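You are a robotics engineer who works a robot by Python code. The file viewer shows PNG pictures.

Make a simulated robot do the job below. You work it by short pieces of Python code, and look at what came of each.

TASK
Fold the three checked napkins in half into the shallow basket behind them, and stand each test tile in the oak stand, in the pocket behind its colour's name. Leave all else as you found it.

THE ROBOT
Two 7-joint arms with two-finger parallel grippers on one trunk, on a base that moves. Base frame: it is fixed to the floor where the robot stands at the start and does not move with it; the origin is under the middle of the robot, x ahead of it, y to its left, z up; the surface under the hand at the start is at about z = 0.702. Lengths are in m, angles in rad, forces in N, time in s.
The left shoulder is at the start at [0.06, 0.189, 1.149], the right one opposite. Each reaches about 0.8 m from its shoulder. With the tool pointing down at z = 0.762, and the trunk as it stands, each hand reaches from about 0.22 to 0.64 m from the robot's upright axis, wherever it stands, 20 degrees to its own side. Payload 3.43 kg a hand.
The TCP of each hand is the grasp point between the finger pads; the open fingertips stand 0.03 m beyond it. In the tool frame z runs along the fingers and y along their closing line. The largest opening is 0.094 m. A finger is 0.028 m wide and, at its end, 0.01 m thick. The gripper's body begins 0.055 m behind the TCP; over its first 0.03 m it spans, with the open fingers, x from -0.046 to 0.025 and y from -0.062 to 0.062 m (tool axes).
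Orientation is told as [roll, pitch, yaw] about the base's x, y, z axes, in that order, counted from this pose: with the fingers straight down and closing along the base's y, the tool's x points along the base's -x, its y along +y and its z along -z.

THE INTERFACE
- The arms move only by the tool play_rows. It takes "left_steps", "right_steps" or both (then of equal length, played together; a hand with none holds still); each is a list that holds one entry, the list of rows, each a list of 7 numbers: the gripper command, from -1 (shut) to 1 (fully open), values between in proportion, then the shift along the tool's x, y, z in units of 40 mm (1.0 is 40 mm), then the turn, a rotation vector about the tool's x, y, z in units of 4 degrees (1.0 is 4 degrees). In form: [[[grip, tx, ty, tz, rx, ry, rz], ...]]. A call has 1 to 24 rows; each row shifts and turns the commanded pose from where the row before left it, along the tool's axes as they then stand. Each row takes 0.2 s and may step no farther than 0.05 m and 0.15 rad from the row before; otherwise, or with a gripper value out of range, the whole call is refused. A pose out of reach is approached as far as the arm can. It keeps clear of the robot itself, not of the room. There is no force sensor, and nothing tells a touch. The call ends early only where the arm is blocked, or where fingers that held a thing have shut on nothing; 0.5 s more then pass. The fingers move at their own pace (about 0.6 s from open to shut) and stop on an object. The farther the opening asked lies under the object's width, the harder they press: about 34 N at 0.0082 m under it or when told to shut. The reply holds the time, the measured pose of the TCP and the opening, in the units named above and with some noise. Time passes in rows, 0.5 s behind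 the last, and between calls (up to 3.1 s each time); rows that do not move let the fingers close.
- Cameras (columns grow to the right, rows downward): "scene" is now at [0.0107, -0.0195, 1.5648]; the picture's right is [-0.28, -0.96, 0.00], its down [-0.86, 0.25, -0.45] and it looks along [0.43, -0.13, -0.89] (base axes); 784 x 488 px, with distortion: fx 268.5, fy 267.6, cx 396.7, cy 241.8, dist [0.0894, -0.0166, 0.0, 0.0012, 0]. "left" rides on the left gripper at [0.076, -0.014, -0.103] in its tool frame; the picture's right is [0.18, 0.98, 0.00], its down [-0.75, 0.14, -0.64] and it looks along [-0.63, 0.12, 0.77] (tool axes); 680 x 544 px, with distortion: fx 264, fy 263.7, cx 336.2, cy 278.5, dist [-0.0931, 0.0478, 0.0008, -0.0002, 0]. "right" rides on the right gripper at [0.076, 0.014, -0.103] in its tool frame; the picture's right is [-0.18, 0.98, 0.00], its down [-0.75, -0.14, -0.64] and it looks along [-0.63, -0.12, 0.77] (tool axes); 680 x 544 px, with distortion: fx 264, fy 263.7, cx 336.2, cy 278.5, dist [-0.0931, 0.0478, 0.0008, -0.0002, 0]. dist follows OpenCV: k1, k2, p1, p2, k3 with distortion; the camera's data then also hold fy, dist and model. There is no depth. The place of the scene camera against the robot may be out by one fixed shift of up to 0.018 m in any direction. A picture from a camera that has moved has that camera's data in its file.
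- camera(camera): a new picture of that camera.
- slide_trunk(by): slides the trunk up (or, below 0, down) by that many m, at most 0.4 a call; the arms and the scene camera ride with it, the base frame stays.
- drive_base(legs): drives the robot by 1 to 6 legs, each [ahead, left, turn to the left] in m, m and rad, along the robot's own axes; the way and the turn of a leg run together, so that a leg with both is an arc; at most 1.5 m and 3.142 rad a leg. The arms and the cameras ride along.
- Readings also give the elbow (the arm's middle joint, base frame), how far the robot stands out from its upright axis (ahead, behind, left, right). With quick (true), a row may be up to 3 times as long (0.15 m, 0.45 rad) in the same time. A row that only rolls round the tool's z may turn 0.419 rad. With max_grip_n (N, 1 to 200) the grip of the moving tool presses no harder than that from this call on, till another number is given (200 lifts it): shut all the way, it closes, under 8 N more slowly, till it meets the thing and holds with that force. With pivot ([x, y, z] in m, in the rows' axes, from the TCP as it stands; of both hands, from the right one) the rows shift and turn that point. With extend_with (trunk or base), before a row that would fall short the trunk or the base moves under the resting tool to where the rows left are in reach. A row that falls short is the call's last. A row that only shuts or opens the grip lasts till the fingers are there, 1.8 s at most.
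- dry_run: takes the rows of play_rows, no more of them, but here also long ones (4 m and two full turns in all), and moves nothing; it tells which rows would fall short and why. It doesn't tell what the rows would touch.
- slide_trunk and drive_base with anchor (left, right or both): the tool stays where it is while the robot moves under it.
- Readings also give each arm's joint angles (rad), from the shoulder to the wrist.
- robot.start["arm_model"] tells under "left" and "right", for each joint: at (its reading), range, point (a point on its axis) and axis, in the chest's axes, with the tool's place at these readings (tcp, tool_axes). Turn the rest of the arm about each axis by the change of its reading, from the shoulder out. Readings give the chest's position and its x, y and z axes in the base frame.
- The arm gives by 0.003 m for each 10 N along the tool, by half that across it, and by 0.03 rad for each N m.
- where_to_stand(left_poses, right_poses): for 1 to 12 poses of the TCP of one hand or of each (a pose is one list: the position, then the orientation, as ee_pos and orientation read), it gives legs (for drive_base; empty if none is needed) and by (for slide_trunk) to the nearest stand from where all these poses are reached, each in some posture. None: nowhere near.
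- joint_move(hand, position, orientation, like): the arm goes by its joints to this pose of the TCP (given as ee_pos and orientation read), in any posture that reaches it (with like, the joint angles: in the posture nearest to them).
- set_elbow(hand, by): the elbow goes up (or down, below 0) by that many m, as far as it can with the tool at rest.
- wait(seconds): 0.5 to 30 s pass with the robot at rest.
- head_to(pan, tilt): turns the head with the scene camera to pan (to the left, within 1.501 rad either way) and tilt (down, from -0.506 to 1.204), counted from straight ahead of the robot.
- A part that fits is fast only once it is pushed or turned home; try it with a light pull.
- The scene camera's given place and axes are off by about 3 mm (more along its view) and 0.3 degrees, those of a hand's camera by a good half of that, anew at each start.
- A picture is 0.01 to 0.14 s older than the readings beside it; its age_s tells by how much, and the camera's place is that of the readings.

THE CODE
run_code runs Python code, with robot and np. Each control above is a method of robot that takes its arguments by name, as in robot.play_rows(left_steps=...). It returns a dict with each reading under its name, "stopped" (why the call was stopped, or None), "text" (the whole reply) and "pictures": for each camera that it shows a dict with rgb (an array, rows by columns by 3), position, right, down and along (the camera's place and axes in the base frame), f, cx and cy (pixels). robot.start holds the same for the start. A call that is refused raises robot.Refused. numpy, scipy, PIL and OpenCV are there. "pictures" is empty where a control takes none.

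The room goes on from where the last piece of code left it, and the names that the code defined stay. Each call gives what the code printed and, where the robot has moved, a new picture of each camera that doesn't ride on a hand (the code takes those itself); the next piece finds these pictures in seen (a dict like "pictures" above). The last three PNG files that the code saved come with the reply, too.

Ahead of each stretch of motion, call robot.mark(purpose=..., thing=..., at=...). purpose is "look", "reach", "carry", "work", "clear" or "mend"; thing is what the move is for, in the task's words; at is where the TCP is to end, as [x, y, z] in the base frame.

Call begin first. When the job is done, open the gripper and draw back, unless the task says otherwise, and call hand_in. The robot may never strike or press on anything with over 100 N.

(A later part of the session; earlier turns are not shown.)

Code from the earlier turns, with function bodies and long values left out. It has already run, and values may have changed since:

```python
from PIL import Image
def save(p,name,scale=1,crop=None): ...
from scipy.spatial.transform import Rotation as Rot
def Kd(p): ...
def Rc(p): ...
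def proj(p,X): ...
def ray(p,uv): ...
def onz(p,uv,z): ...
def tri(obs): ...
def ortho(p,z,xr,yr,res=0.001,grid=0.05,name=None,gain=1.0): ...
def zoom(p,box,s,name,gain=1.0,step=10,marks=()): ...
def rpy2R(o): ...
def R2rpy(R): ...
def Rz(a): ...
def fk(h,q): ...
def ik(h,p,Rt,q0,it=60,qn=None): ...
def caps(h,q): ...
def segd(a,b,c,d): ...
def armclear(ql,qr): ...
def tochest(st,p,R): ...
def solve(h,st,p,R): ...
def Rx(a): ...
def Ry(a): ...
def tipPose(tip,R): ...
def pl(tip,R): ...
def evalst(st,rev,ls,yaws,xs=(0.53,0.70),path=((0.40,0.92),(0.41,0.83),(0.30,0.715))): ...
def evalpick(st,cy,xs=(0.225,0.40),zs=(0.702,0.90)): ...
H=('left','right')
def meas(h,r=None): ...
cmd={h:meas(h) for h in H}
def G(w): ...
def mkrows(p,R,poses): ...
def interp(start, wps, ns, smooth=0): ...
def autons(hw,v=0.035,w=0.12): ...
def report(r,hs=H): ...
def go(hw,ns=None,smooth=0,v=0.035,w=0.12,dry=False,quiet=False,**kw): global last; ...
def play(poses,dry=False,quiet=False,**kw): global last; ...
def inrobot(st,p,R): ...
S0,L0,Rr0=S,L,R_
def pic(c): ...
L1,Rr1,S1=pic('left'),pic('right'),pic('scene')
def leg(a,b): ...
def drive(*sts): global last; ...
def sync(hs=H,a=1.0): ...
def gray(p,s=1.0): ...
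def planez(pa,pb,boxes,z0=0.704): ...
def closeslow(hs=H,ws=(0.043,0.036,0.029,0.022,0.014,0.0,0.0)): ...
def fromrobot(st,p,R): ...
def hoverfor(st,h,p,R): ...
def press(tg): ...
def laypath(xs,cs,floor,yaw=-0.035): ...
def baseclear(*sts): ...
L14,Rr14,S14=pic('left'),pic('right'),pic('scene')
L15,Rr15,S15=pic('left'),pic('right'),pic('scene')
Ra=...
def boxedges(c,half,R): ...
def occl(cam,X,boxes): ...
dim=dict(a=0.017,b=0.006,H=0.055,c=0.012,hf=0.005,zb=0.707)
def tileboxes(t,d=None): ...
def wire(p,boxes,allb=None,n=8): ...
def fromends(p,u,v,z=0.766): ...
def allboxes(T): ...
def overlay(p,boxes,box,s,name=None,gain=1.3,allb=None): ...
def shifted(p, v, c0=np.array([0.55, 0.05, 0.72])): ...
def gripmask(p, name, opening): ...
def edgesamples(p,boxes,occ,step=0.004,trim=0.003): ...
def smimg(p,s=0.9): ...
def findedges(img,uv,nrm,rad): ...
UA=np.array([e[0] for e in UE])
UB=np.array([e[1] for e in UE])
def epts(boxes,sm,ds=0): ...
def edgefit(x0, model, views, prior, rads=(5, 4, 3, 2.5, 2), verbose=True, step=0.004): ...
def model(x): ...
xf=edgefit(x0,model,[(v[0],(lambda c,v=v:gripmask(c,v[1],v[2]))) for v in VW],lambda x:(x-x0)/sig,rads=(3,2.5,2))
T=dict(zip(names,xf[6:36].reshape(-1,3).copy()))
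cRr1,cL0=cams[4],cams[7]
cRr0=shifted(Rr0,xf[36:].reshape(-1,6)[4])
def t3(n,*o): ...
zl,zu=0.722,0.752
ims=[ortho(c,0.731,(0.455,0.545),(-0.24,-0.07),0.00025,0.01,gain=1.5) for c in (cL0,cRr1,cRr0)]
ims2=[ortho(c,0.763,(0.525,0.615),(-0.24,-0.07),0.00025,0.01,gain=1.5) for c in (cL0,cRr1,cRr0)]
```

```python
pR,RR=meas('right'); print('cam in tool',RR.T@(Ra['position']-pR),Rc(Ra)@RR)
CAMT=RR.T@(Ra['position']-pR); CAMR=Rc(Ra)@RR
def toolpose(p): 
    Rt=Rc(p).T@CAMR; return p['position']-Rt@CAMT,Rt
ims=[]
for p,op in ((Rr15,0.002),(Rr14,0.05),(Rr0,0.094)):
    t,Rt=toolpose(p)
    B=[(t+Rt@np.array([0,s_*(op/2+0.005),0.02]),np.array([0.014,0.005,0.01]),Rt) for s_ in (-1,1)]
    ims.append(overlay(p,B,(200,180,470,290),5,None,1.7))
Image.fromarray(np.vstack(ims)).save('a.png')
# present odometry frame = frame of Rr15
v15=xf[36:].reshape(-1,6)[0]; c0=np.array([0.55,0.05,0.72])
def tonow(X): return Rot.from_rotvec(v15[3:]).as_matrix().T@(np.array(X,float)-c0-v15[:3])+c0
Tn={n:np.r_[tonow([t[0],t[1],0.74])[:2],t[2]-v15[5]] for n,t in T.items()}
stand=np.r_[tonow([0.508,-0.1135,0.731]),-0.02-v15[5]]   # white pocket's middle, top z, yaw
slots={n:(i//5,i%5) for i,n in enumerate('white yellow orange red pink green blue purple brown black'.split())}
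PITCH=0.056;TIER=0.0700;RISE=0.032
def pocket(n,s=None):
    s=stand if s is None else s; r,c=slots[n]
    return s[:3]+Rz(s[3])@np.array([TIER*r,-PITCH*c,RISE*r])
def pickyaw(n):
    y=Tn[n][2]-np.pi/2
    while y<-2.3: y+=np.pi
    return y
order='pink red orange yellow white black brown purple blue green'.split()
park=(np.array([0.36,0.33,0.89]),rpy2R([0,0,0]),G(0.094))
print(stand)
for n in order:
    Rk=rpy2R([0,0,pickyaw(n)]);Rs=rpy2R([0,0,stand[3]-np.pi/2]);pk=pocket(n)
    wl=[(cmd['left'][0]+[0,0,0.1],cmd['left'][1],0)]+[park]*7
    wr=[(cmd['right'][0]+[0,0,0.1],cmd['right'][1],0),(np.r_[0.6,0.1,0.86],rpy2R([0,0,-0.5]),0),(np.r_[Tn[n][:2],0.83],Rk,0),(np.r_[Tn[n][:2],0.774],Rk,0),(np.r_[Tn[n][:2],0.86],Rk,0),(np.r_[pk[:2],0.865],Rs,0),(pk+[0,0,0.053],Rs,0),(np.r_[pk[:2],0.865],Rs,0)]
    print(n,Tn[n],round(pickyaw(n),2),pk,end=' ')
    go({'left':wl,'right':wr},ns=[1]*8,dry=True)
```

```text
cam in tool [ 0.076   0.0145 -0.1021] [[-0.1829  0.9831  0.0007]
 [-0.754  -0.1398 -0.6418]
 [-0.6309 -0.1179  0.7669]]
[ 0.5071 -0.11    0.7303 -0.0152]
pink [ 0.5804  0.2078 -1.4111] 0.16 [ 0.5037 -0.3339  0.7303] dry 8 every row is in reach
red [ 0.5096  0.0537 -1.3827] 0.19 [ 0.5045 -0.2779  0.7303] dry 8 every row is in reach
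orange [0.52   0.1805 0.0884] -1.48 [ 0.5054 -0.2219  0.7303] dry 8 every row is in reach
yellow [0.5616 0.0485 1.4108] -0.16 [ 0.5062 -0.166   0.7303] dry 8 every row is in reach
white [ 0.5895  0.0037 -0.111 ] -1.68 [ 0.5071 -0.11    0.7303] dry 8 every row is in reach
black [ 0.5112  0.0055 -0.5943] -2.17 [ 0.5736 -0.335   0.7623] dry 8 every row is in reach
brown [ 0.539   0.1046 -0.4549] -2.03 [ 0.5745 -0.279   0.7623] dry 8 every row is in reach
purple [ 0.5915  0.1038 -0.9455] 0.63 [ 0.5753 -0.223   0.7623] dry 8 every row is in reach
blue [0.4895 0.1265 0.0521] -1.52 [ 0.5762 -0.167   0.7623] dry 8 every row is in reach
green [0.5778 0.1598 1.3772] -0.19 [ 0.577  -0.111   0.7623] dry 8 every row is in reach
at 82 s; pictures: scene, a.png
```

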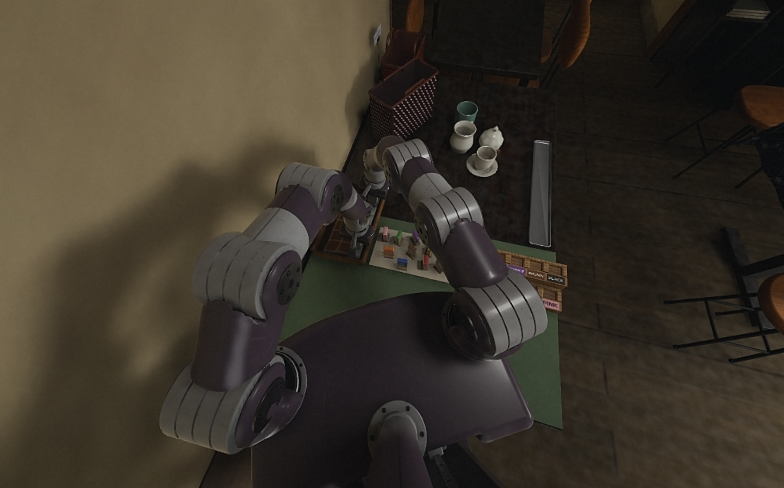

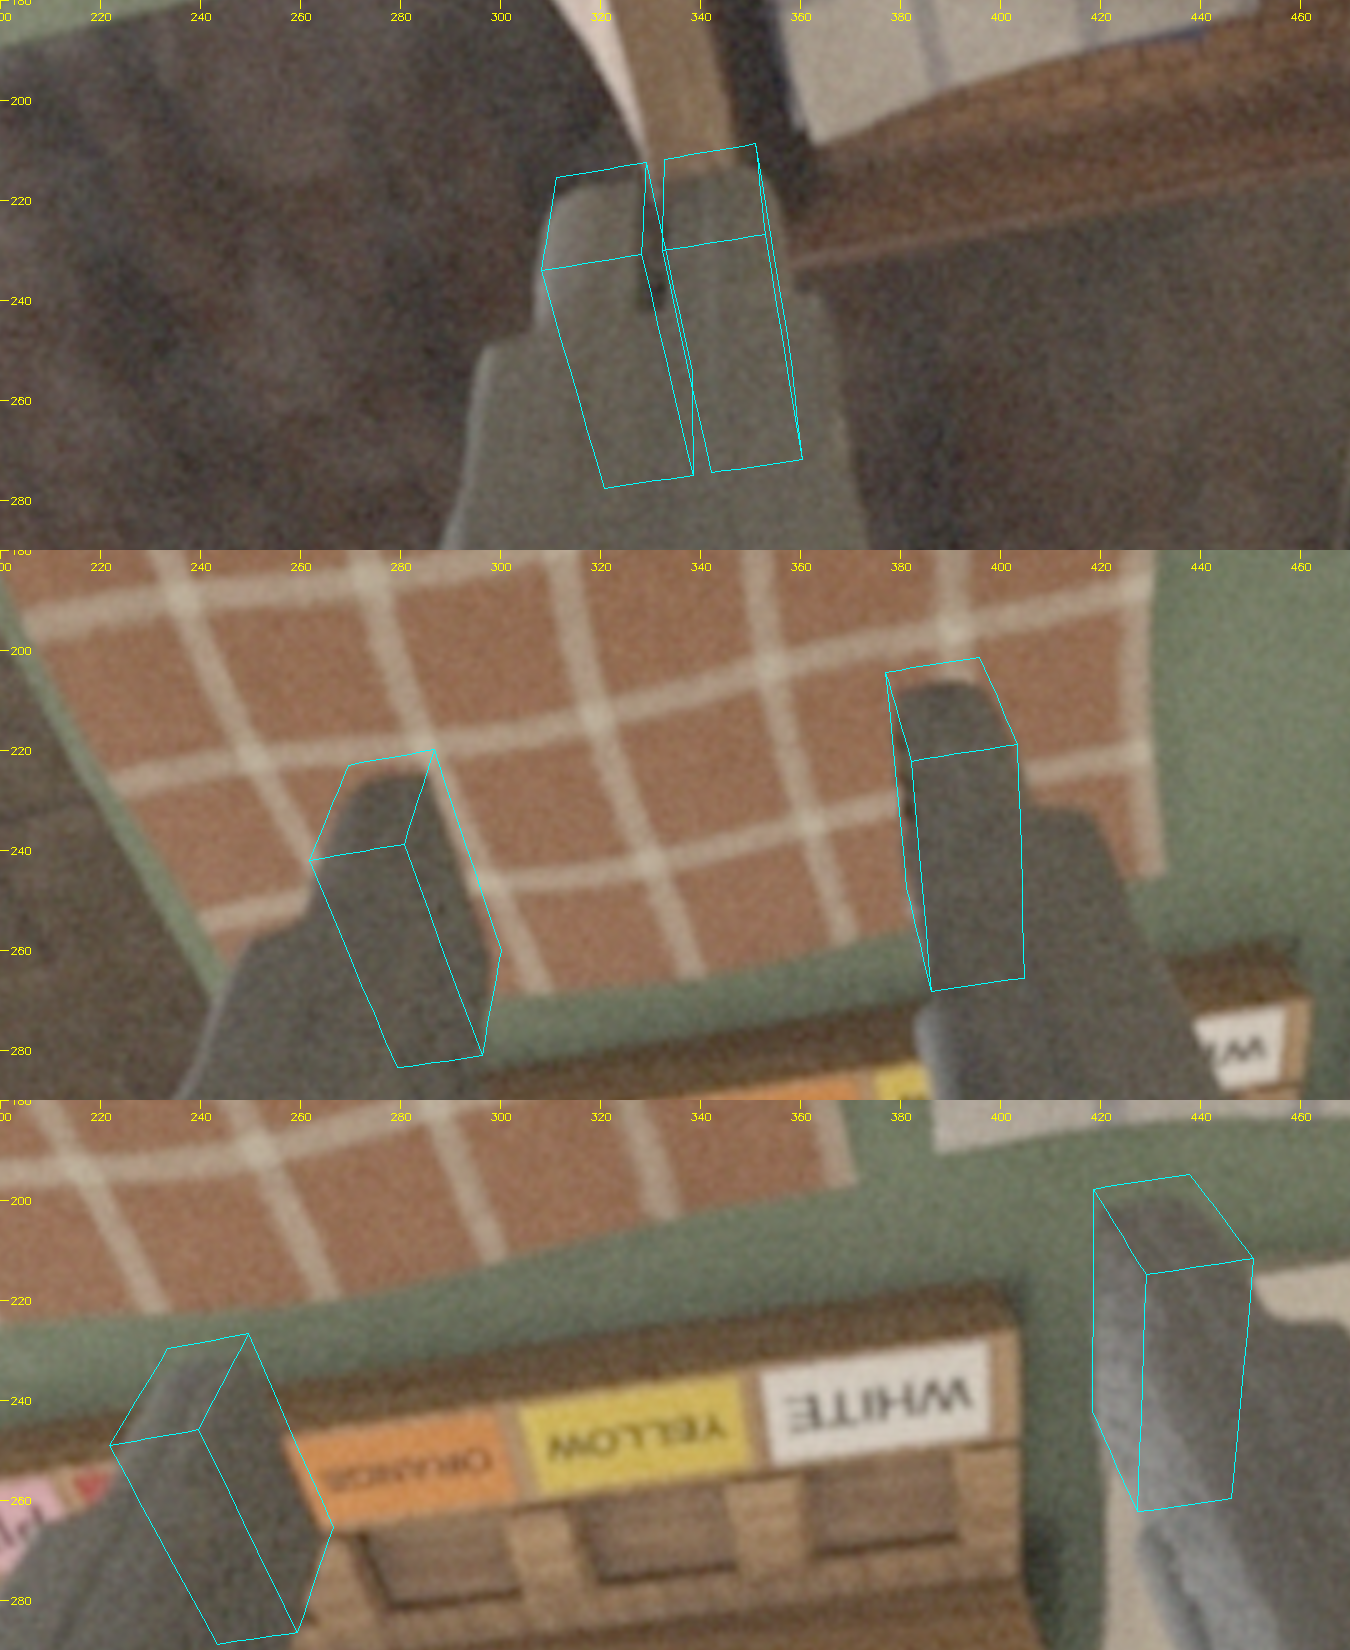

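```python
robot.mark(purpose='clear',thing='red checked napkin',at=[0.36,0.33,0.89])
hw={}
for h in H:
    p,R=cmd[h]
    hw[h]=[(p,R,G(0.016)),(p+[0,0.002,0.03],R,G(0.018)),(p+[-0.015,0,0.09],R,G(0.024))]
r=go(hw,ns=[1,2,3])
Lb,Rb=pic('left'),pic('right')
robot.mark(purpose='reach',thing='pink test tile',at=[Tn['pink'][0],Tn['pink'][1],0.774])
OPEN=0.026;ZH=0.815
Rk=rpy2R([0,0,pickyaw('pink')])
r=go({'left':[park],'right':[(np.r_[Tn['pink'][:2],ZH],Rk,G(OPEN))]},ns=[7])
Lc,Rc1,Sc=pic('left'),pic('right'),pic('scene')
a=ortho(Lb,0.714,(0.42,0.82),(0.1,0.5),0.0006,gain=1.6);b=ortho(Rb,0.714,(0.42,0.82),(0.1,0.5),0.0006,gain=1.6)
Image.fromarray(np.hstack([a,b])).save('o.png')
zoom(Sc,(290,150,420,290),7,'s.png',1.6,0)
overlay(Rc1,allboxes(Tn),(60,20,480,340),3,'r.png');
```

```text
left tcp [0.5145 0.2947 0.8396] rpy [ 0.121  0.007 -0.039] open 0.0248 dp mm [ 2.   0.8 -1.2] dR [ 0.001  0.003 -0.004]
right tcp [0.6876 0.2889 0.8387] rpy [ 0.119  0.007 -0.035] open 0.024 dp mm [ 1.6  0.5 -2.1] dR [-0.001  0.003 -0.   ]
t 84.6 base [0.1379, 0.084, 0.513] chest z 1.146 stopped None
left tcp [0.3618 0.3314 0.8892] rpy [ 0.002  0.005 -0.002] open 0.094 dp mm [ 1.8  1.4 -0.8] dR [ 0.002  0.005 -0.002]
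right tcp [0.5816 0.2086 0.8136] rpy [-0.003  0.006  0.161] open 0.024 dp mm [ 1.2  0.8 -1.4] dR [-0.004  0.005  0.001]
t 86.5 base [0.1379, 0.084, 0.513] chest z 1.1456 stopped None
at 87 s; pictures: scene, o.png, s.png, r.png
```

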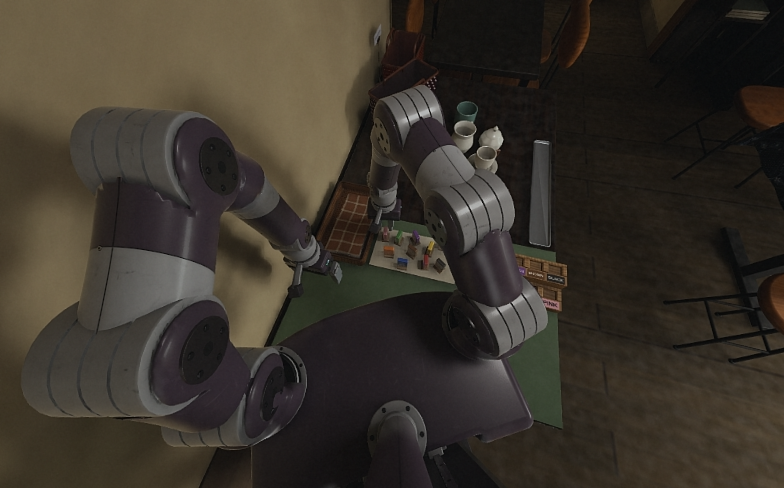

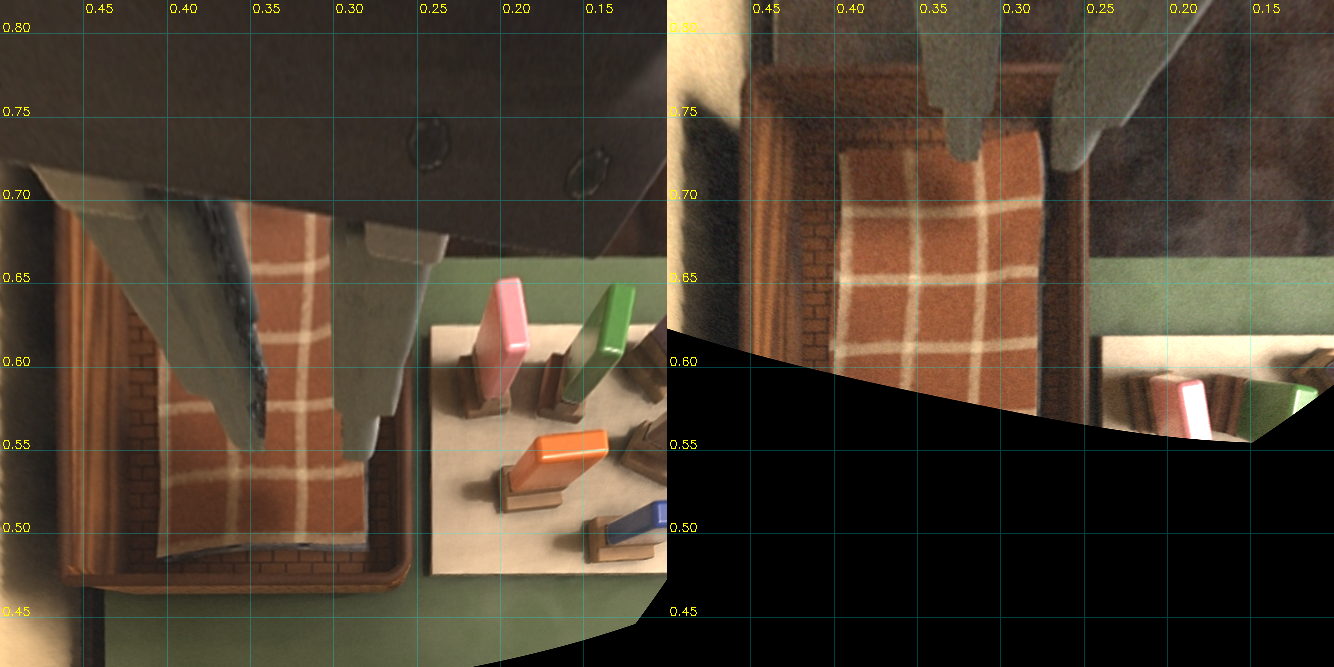

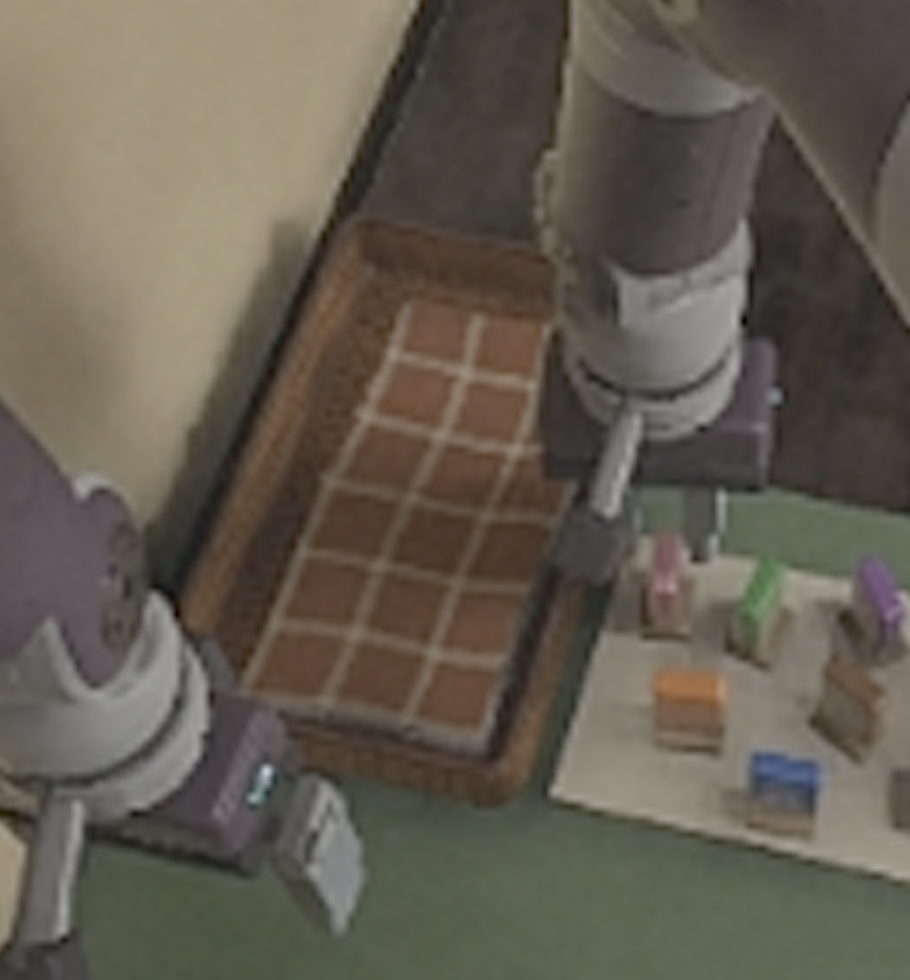

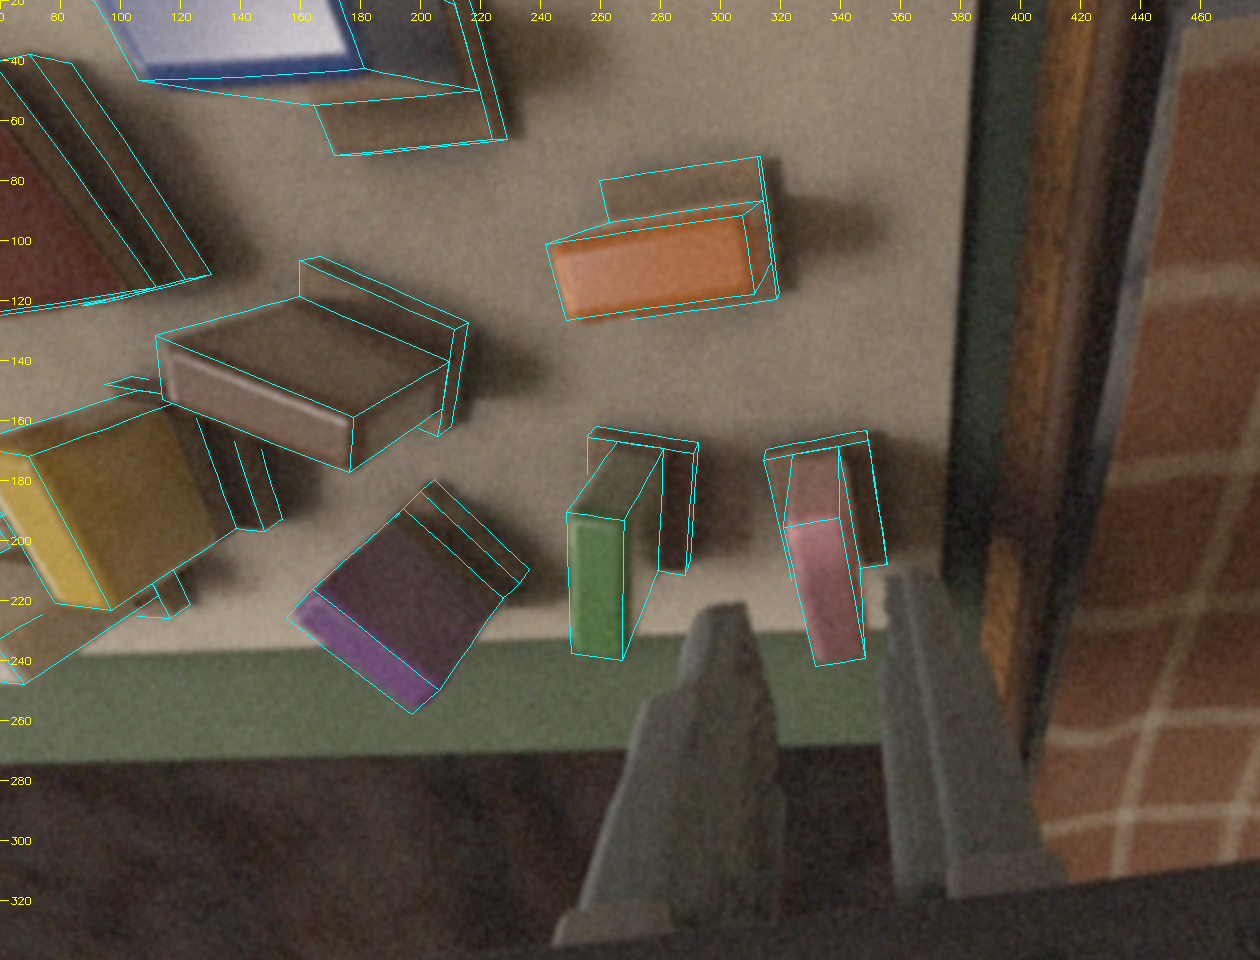

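```python
left_on=set(Tn)
def fit_tile(p,n,op=0.025):
    x0=np.array(Tn[n]); oth=[b for k in left_on if k!=n for b in tileboxes(Tn[k])]+gripmask(p,'right',op)
    x=edgefit(x0,lambda x:([tileboxes(x)],[p]),[(p,oth)],lambda x:(x-x0)/[0.004,0.004,0.06],rads=(5,3,2),verbose=False,step=0.002)
    print(n,'fit',x,'delta',x-x0); return x
ZG=0.774
def grasp(n,p):
    Tn[n]=fit_tile(p,n); sync(['right'])
    Rk=rpy2R([0,0,pickyaw(n)]); xy=Tn[n][:2]
    go({'right':[(np.r_[xy,0.798],Rk,None),(np.r_[xy,ZG],Rk,None)]},ns=[2,2],quiet=True)
    r=play({'right':[[cmd['right'][0],Rk,-1]]},max_grip_n=15)
    assert 0.007<r['right_opening']<0.0145, r['right_opening']
    left_on.discard(n)
def carry(n,zc=0.857,hover=0.011):
    Rs=rpy2R([0,0,stand[3]-np.pi/2]); pk=pocket(n); p,R=cmd['right']
    zt=pk[2]+(ZG-dim['zb'])+hover   # foot that far above the pocket's mouth
    zc=max(zc,zt+0.012)
    robot.mark(purpose='carry',thing=n+' test tile',at=[float(pk[0]),float(pk[1]),float(zt-hover-0.009)])
    d=pk[:2]-p[:2]; u=d/np.linalg.norm(d)
    wps=[(p+[0,0,0.02],R,-1),(np.r_[p[:2],zc-0.008],R,-1),(np.r_[pk[:2]-0.012*u,zc],Rs,-1),(np.r_[pk[:2],zt],Rs,-1)]
    ns=autons({'right':wps},0.042,0.14); ns[1]=2; ns[3]=max(2,int(np.ceil((zc-zt)/0.02)))
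    return go({'right':wps},ns=ns,smooth=1)
grasp('pink',Rc1)
Rg=pic('right')
carry('pink')
Rh=pic('right')
zoom(Rg,(200,120,480,330),4,'a.png',1.4,20); zoom(Rh,(140,20,540,330),3.2,'b.png',1.5,20);
```

```text
pink fit [ 0.5794  0.2083 -1.3976] delta [-0.001   0.0005  0.0136]
right tcp [0.5791 0.2082 0.7744] rpy [ 0.003 -0.003  0.17 ] open 0.0124 dp mm [-0.3 -0.1  0.4] dR [ 0.003 -0.002 -0.003]
t 89.4 base [0.1379, 0.084, 0.513] chest z 1.1456 stopped None
right tcp [ 0.5034 -0.3345  0.8029] rpy [ 0.007  0.    -1.583] open 0.0124 dp mm [-0.3 -0.6 -1. ] dR [-0.    -0.007  0.003]
t 94.4 base [0.1379, 0.084, 0.513] chest z 1.1439 stopped None
at 94 s; pictures: scene, a.png, b.png
```

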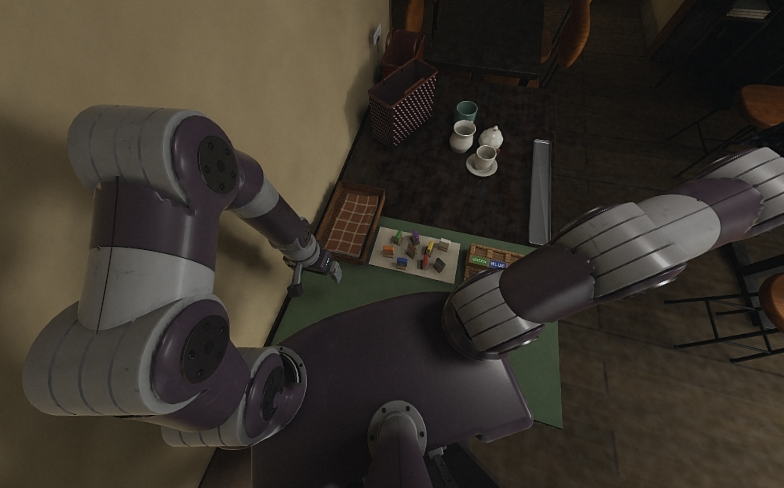

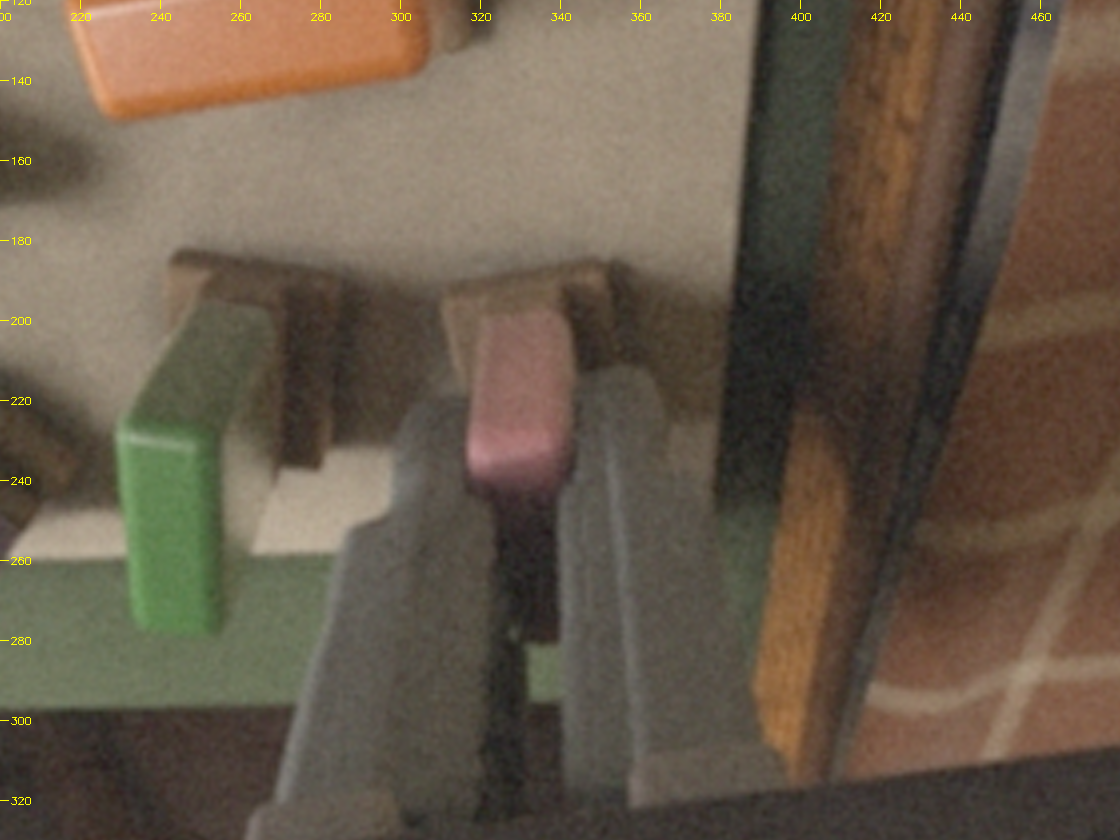

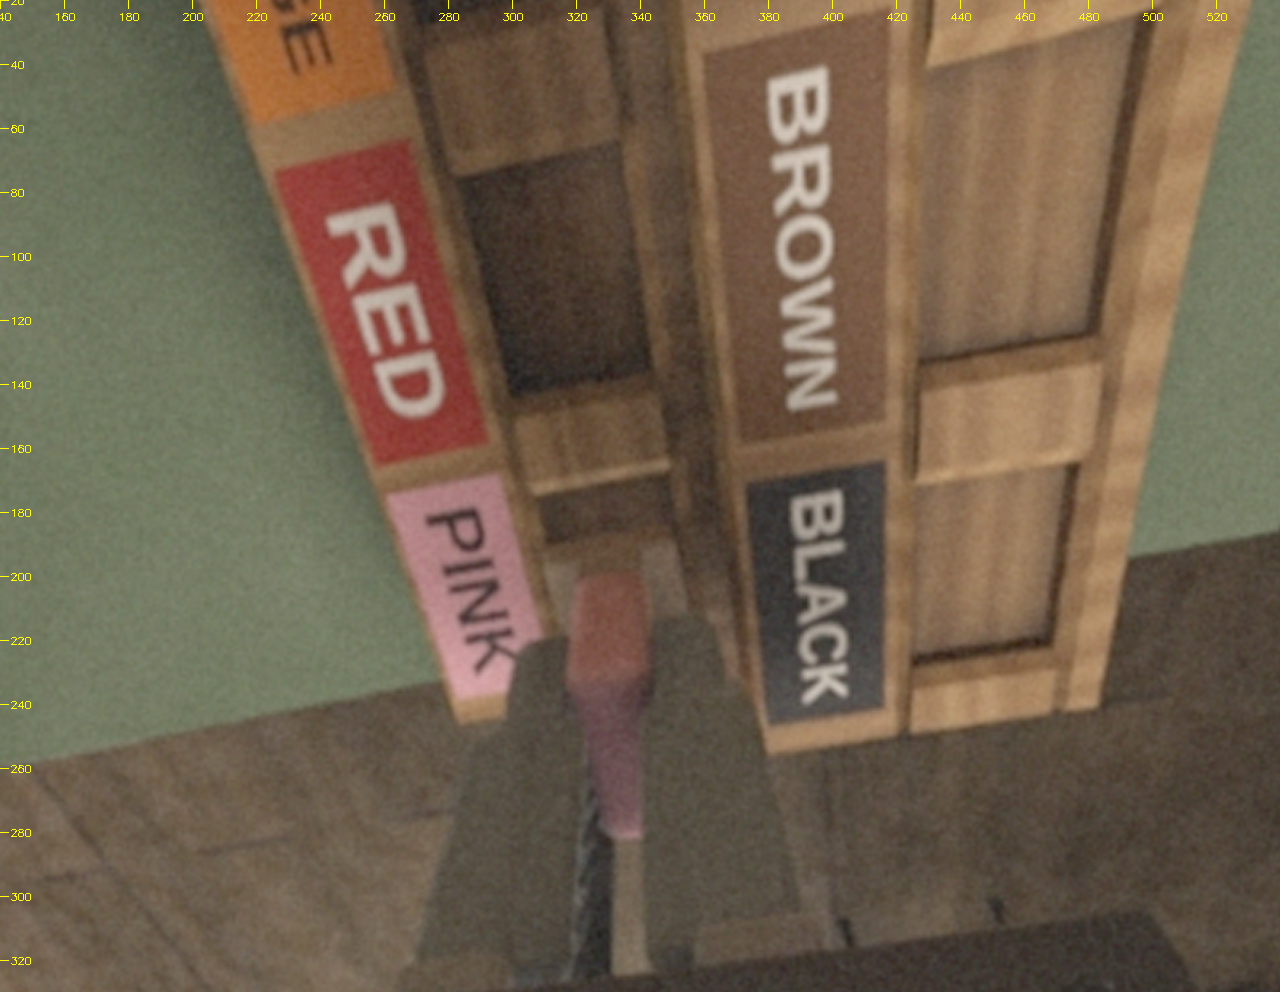

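```python
sd=dict(pitch=0.056,tier=0.070,rise=0.032,lw=0.0255,ld=0.0123); LOFF=0.0305
def labelboxes(s,d=None):
    d=d or sd; R=Rz(s[3])
    return [(s[:3]+R@np.array([d['tier']*r-LOFF,-d['pitch']*c,d['rise']*r-0.00005]),np.array([d['ld'],d['lw'],0.00005]),R) for r in (0,1) for c in range(5)]
def upperblock(s):
    R=Rz(s[3]); return [(s[:3]+R@np.array([0.061,-0.112,0.0]),np.array([0.035,0.1425,0.031]),R)]
def heldboxes(p,off=(0,0,0)):
    t,Rt=toolpose(p); c=t+Rt@(np.array([0,0,ZG-dim['zb']])+off)
    Rb=np.c_[Rt[:,1],Rt[:,0],-Rt[:,2]]
    return [(c+Rb@(b[0]-[0,0,dim['zb']]),b[1],Rb) for b in tileboxes([0,0,0])]
SV=[(Rh,'right',0.0124),(Rr0,'right',0.094),(Rr1,'right',0.05),(L0,'left',0.094)]
sk=list(sd)
st0=np.array([0.508,-0.1135,0.731,-0.02]); vv=xf[36:].reshape(-1,6)
x0=np.r_[stand,[sd[k] for k in sk],np.tile(np.r_[stand[:3]-st0[:3],0,0,0],3)]
base=[Rh,cRr0,cRr1,cL0]
def model2(x):
    B=labelboxes(x[:4],dict(zip(sk,x[4:9])))
    return [B]*4,[Rh]+[shifted(c,v) for c,v in zip(base[1:],x[9:].reshape(-1,6))]
sig2=np.r_[0.005,0.005,0.003,0.02,np.full(5,0.002),np.tile([0.003,0.003,0.001,0.003,0.003,0.01],3)]
xs_=edgefit(x0,model2,[(v[0],(lambda c,v=v:gripmask(c,v[1],v[2])+upperblock(stand)+(heldboxes(c) if v[2]==0.0124 else []))) for v in SV],lambda x:(x-x0)/sig2,rads=(5,4,3,2,1.5))
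print(xs_[:4],dict(zip(sk,np.round(xs_[4:9],4))),xs_[9:].reshape(-1,6))
s_=xs_[:4]; d_=dict(zip(sk,xs_[4:9]))
def rect(c,hx,hy,yaw): return c+np.array([[-hx,-hy,0],[hx,-hy,0],[hx,hy,0],[-hx,hy,0],[-hx,-hy,0]])@Rz(yaw).T
zoom(Rh,(200,0,540,330),3.6,'a.png',1.5,20,wire(Rh,labelboxes(s_,d_)+heldboxes(Rh)))
def orthoS(p,s,r,name=None,yr=(-0.26,-0.13),dz=0):
    q=dict(p); M=Rz(-s[3]); o=s[:3]+Rz(s[3])@np.array([d_['tier']*r,0,d_['rise']*r])
    q['position']=M@(p['position']-o)
    for k in ('right','down','along'): q[k]=M@p[k]
    return ortho(q,dz,(-0.05,0.035),yr,0.0001,0.01,name,1.6)
orthoS(Rh,s_,1,'b.png');orthoS(Rh,s_,0,'c.png');
```

```text
rms 0.3133134499847627 1293
[ 0.5072 -0.1128  0.7301 -0.0215] {'pitch': np.float64(0.056), 'tier': np.float64(0.0697), 'rise': np.float64(0.0315), 'lw': np.float64(0.0251), 'ld': np.float64(0.0131)} [[-0.0014  0.0005 -0.0006  0.0009  0.0001  0.0032]
 [-0.0017  0.0024 -0.0003  0.0024  0.0004  0.0027]
 [-0.0024  0.0023 -0.0001  0.0017  0.0016  0.0068]]
at 94 s; pictures: a.png, b.png, c.png
```

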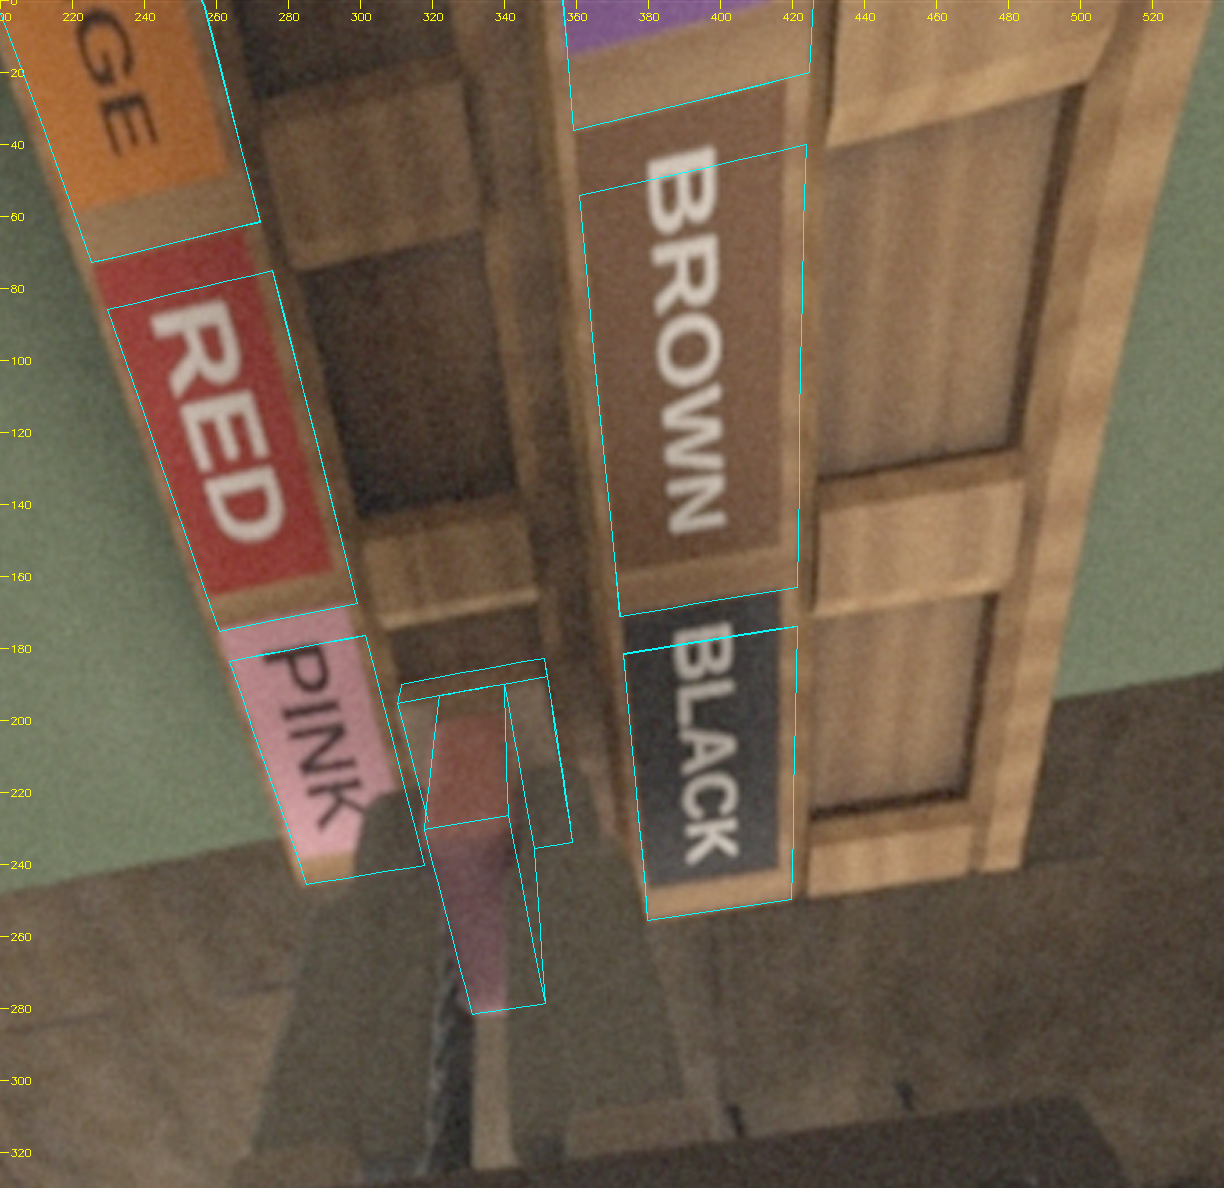

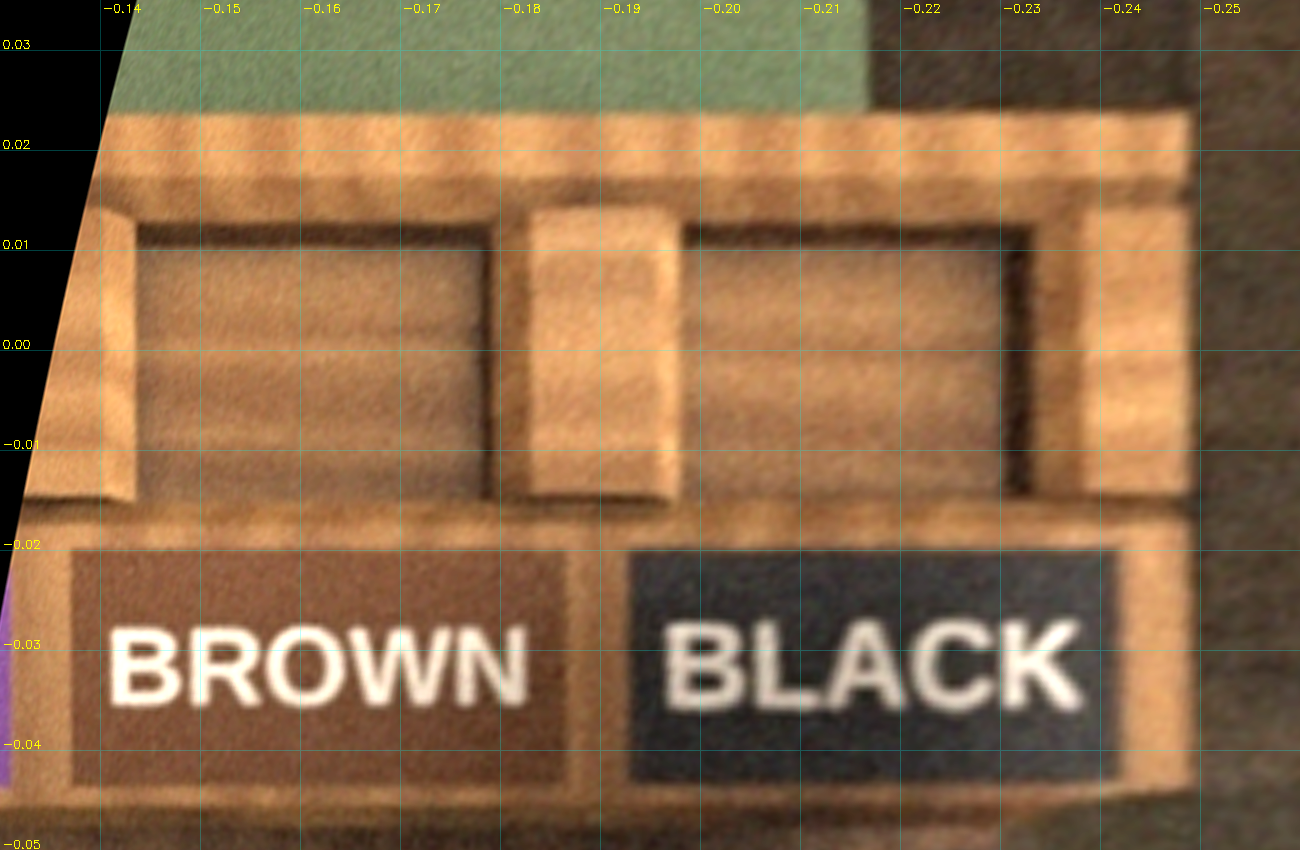

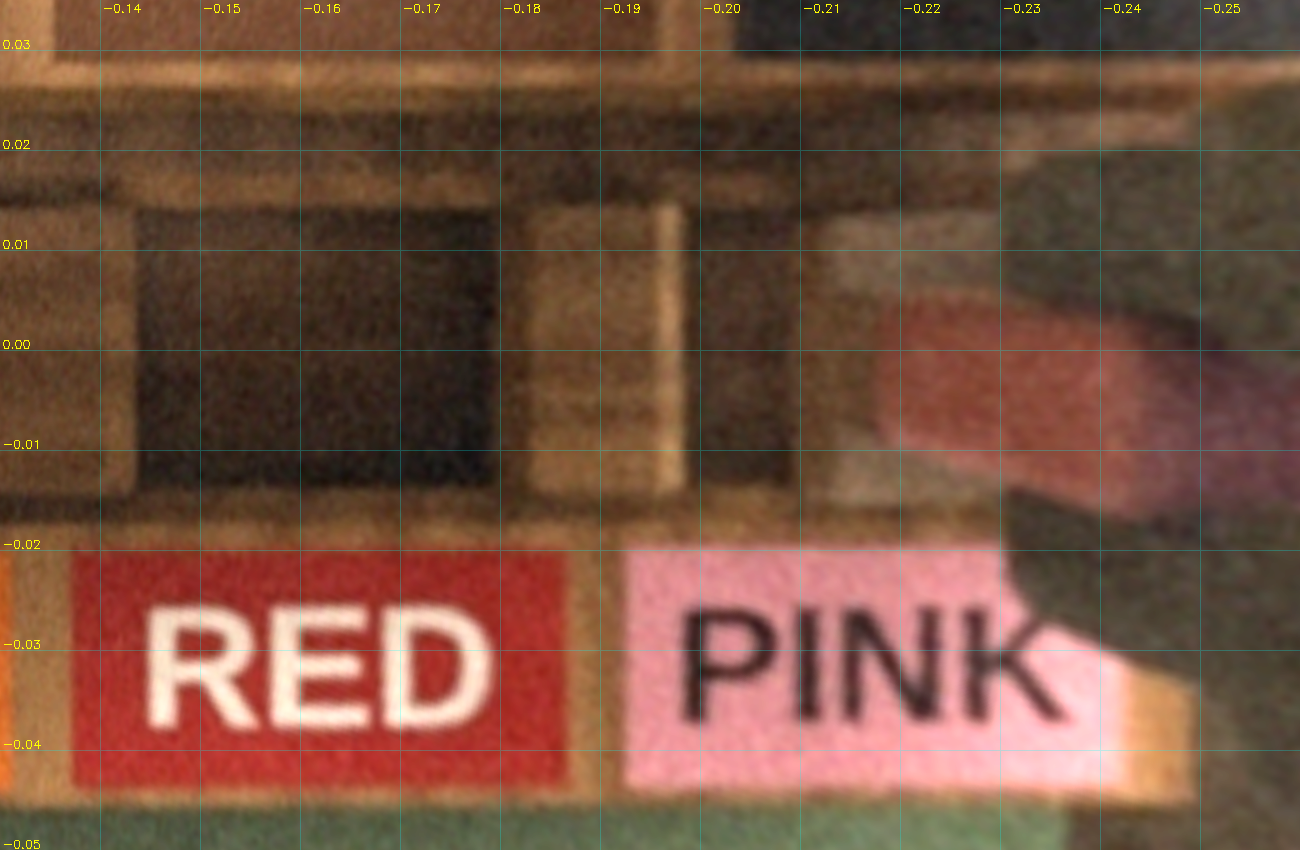

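```python
LOFF=0.0318
x0=xs_.copy(); x0[1]+=0.0063; x0[7:9]=[0.025,0.012]; x0[9:].reshape(-1,6)[:,1]+=0.0063
xs_=edgefit(x0,model2,[(v[0],(lambda c,v=v:gripmask(c,v[1],v[2])+upperblock(stand)+(heldboxes(c) if v[2]==0.0124 else []))) for v in SV],lambda x:(x-x0)/sig2,rads=(3,2,1.5,1.5))
print(xs_[:4],dict(zip(sk,np.round(xs_[4:9],4))),xs_[9:].reshape(-1,6))
s_=xs_[:4]; d_=dict(zip(sk,xs_[4:9]))
sd.update(d_); PITCH,TIER,RISE=sd['pitch'],sd['tier'],sd['rise']
zoom(Rh,(200,0,540,330),3.6,'a.png',1.5,20,wire(Rh,labelboxes(s_,d_)+heldboxes(Rh))+[rect(pocket(n,s_),0.0175,0.021,s_[3]) for n in ('pink','red','black','brown')])
orthoS(Rh,s_,1,'b.png');
print(pocket('pink',s_),toolpose(Rh)[0])
```

```text
rms 0.3041601417595556 1053
[ 0.5062 -0.107   0.7295 -0.021 ] {'pitch': np.float64(0.0559), 'tier': np.float64(0.0701), 'rise': np.float64(0.0304), 'lw': np.float64(0.025), 'ld': np.float64(0.013)} [[-0.0039  0.0064 -0.0011  0.0021  0.0002  0.0048]
 [-0.0043  0.008  -0.0008  0.0044  0.0003  0.0045]
 [-0.0046  0.0082 -0.0002  0.0028  0.0014  0.0051]]
[ 0.5015 -0.3306  0.7295] [ 0.5035 -0.3342  0.8027]
at 94 s; pictures: a.png, b.png
```

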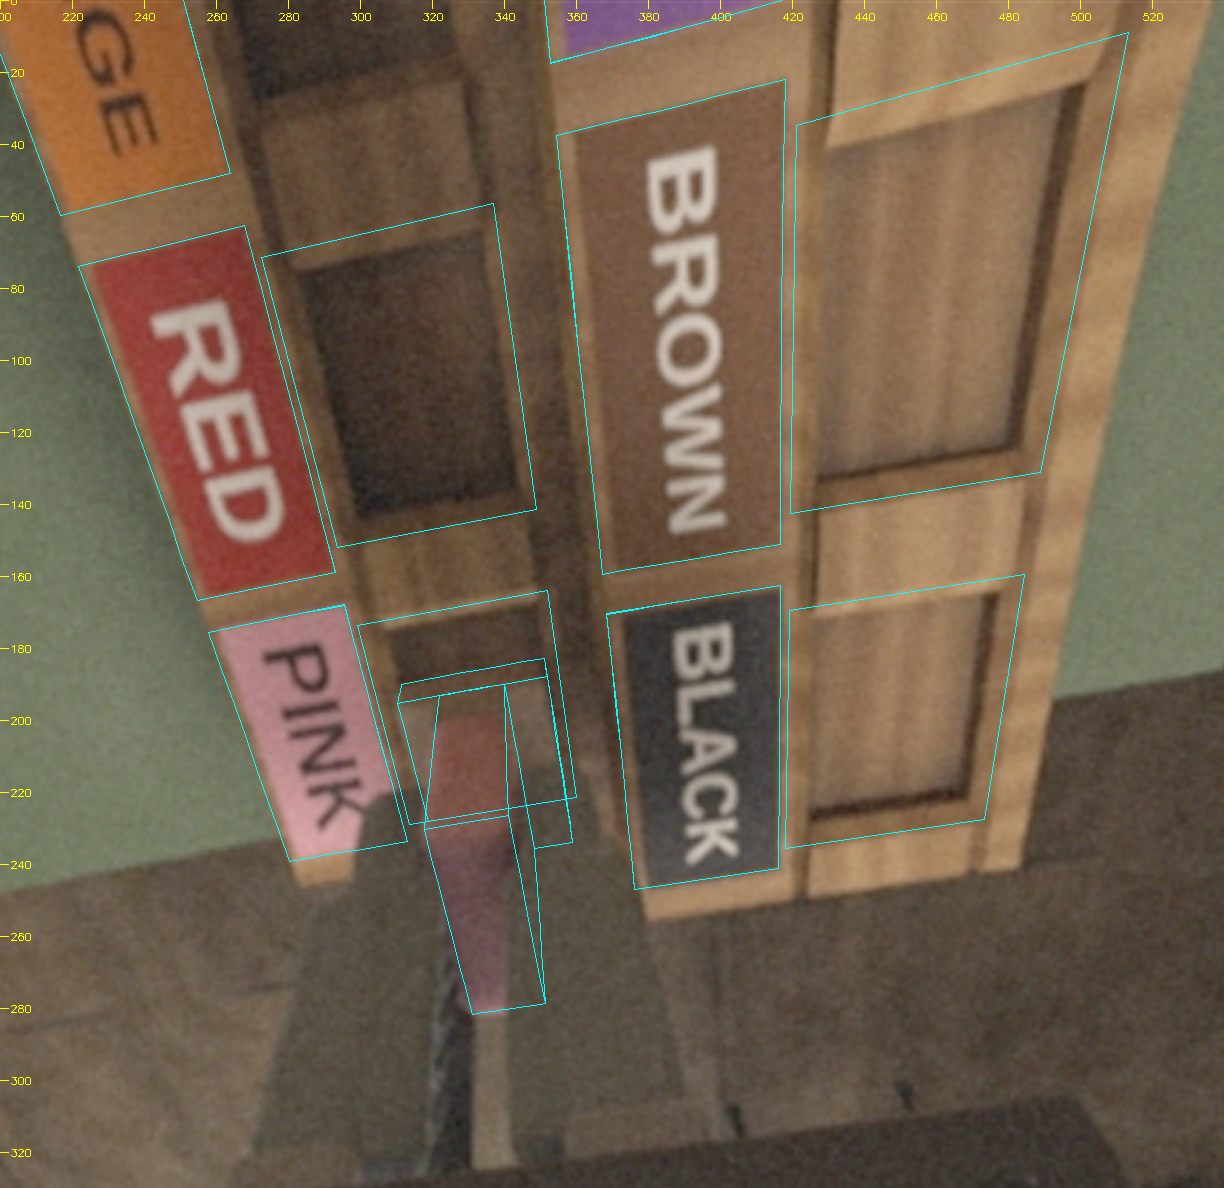

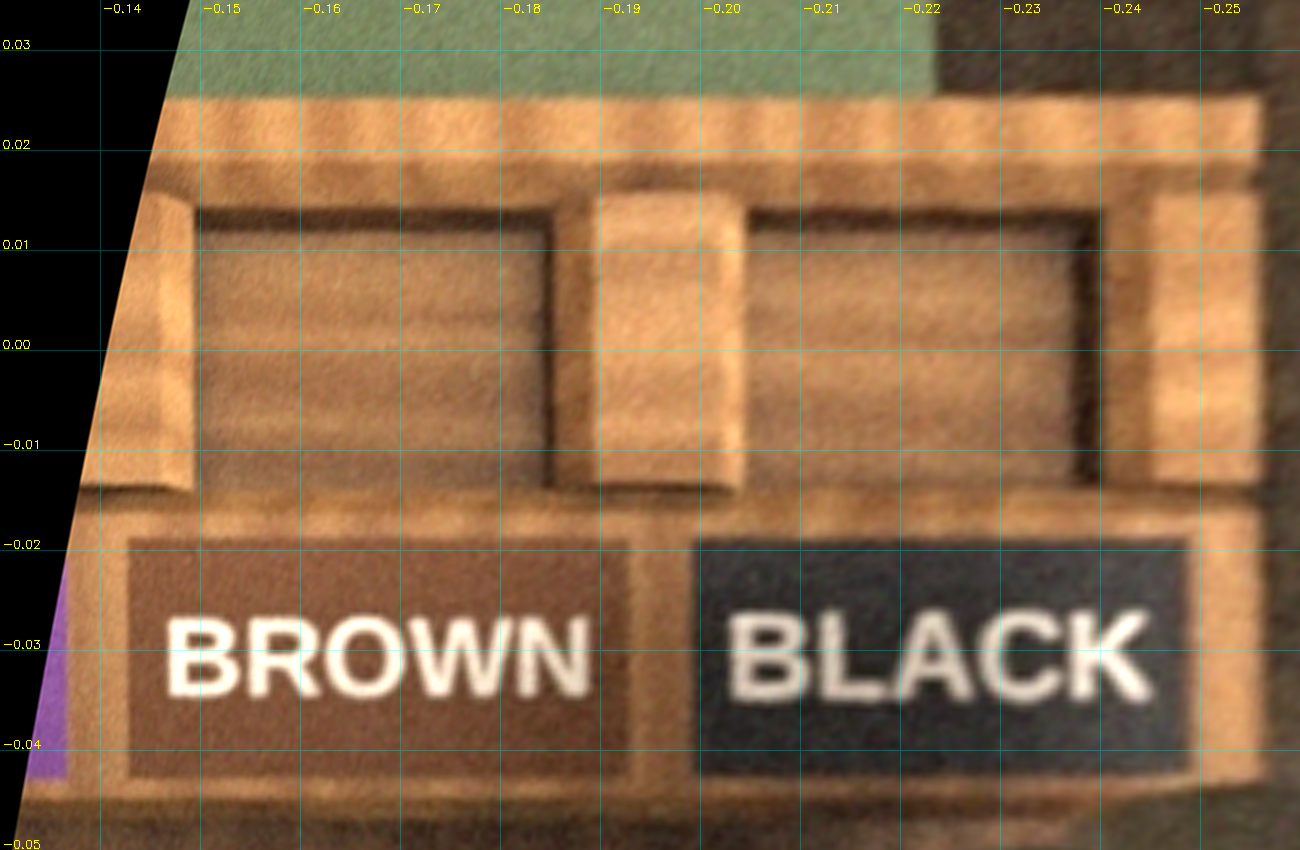

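```python
LOFF=0.0322; sd.update(pitch=0.056,tier=0.070,rise=0.030,lw=0.025,ld=0.012); PITCH,TIER,RISE=0.056,0.070,0.030
NEAR=[i for i in range(12) if UA[i][0]==-1 and UB[i][0]==-1]
_es=edgesamples
placed={}
DEPTH=0.0085
def placedboxes(s):
    out=[]
    for n in placed:
        pk=pocket(n,s); out+=tileboxes([pk[0],pk[1],s[3]],dict(dim,zb=pk[2]-DEPTH))
    return out
def fit_stand(p,s0,held=True,op=0.0124):
    global edgesamples
    edgesamples=lambda *a,**k:[e for e in _es(*a,**k) if e[1] not in NEAR]
    try:
        occ=gripmask(p,'right',op)+upperblock(s0-[0,0,0.002,0])+(heldboxes(p) if held else [])+placedboxes(s0)
        x=edgefit(s0,lambda x:([labelboxes(x)],[p]),[(p,occ)],lambda x:(x-s0)/[0.003,0.003,0.001,0.006],rads=(4,3,2,1.5),verbose=False,step=0.002)
    finally: edgesamples=_es
    return x
def fit_held(p,op=0.0124):
    x=edgefit(np.zeros(3),lambda x:([heldboxes(p,x)],[p]),[(p,[])],lambda x:x/[0.001,0.0005,0.0003],rads=(3,2),verbose=False,step=0.002)
    return x
def showpl(p,n,s,name='a.png',off=(0,0,0)):
    zoom(p,(200,40,480,300),3.6,name,1.5,0,wire(p,labelboxes(s)+heldboxes(p,off),labelboxes(s)+heldboxes(p,off)+placedboxes(s))+[rect(pocket(n,s),0.0175,0.021,s[3])])
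stand=fit_stand(Rh,s_+[0.0014,0,0,0]); print(stand,pocket('pink'))
def insert(n,off=(0,0,0)):
    sync(['right']); Rs=rpy2R([0,0,stand[3]-np.pi/2]); pk=pocket(n)
    tcp=pk-Rs@(np.array([0,0,ZG-dim['zb']])+off)
    r=go({'right':[(tcp+[0,0,0.004],Rs,-1),(tcp-[0,0,DEPTH-0.003],Rs,-1),(tcp-[0,0,DEPTH+0.001],Rs,-1)]},ns=[1,2,1])
    d=tcp[2]-meas('right')[0][2]; print('foot below mouth: %.1f mm'%(d*1000)); return d
showpl(Rh,'pink',stand)
insert('pink')
Ri=pic('right'); zoom(Ri,(200,100,480,300),4,'b.png',1.6,0);
```

```text
[ 0.5075 -0.1068  0.7304 -0.0204] [ 0.503  -0.3307  0.7304]
right tcp [ 0.5031 -0.3303  0.7829] rpy [-0.004 -0.002 -1.592] open 0.0124 dp mm [ 0.1  0.4 -0.5] dR [-0.002  0.004 -0.001]
t 95.5 base [0.1379, 0.084, 0.513] chest z 1.1439 stopped None
foot below mouth: 10.0 mm
at 96 s; pictures: scene, a.png, b.png
```

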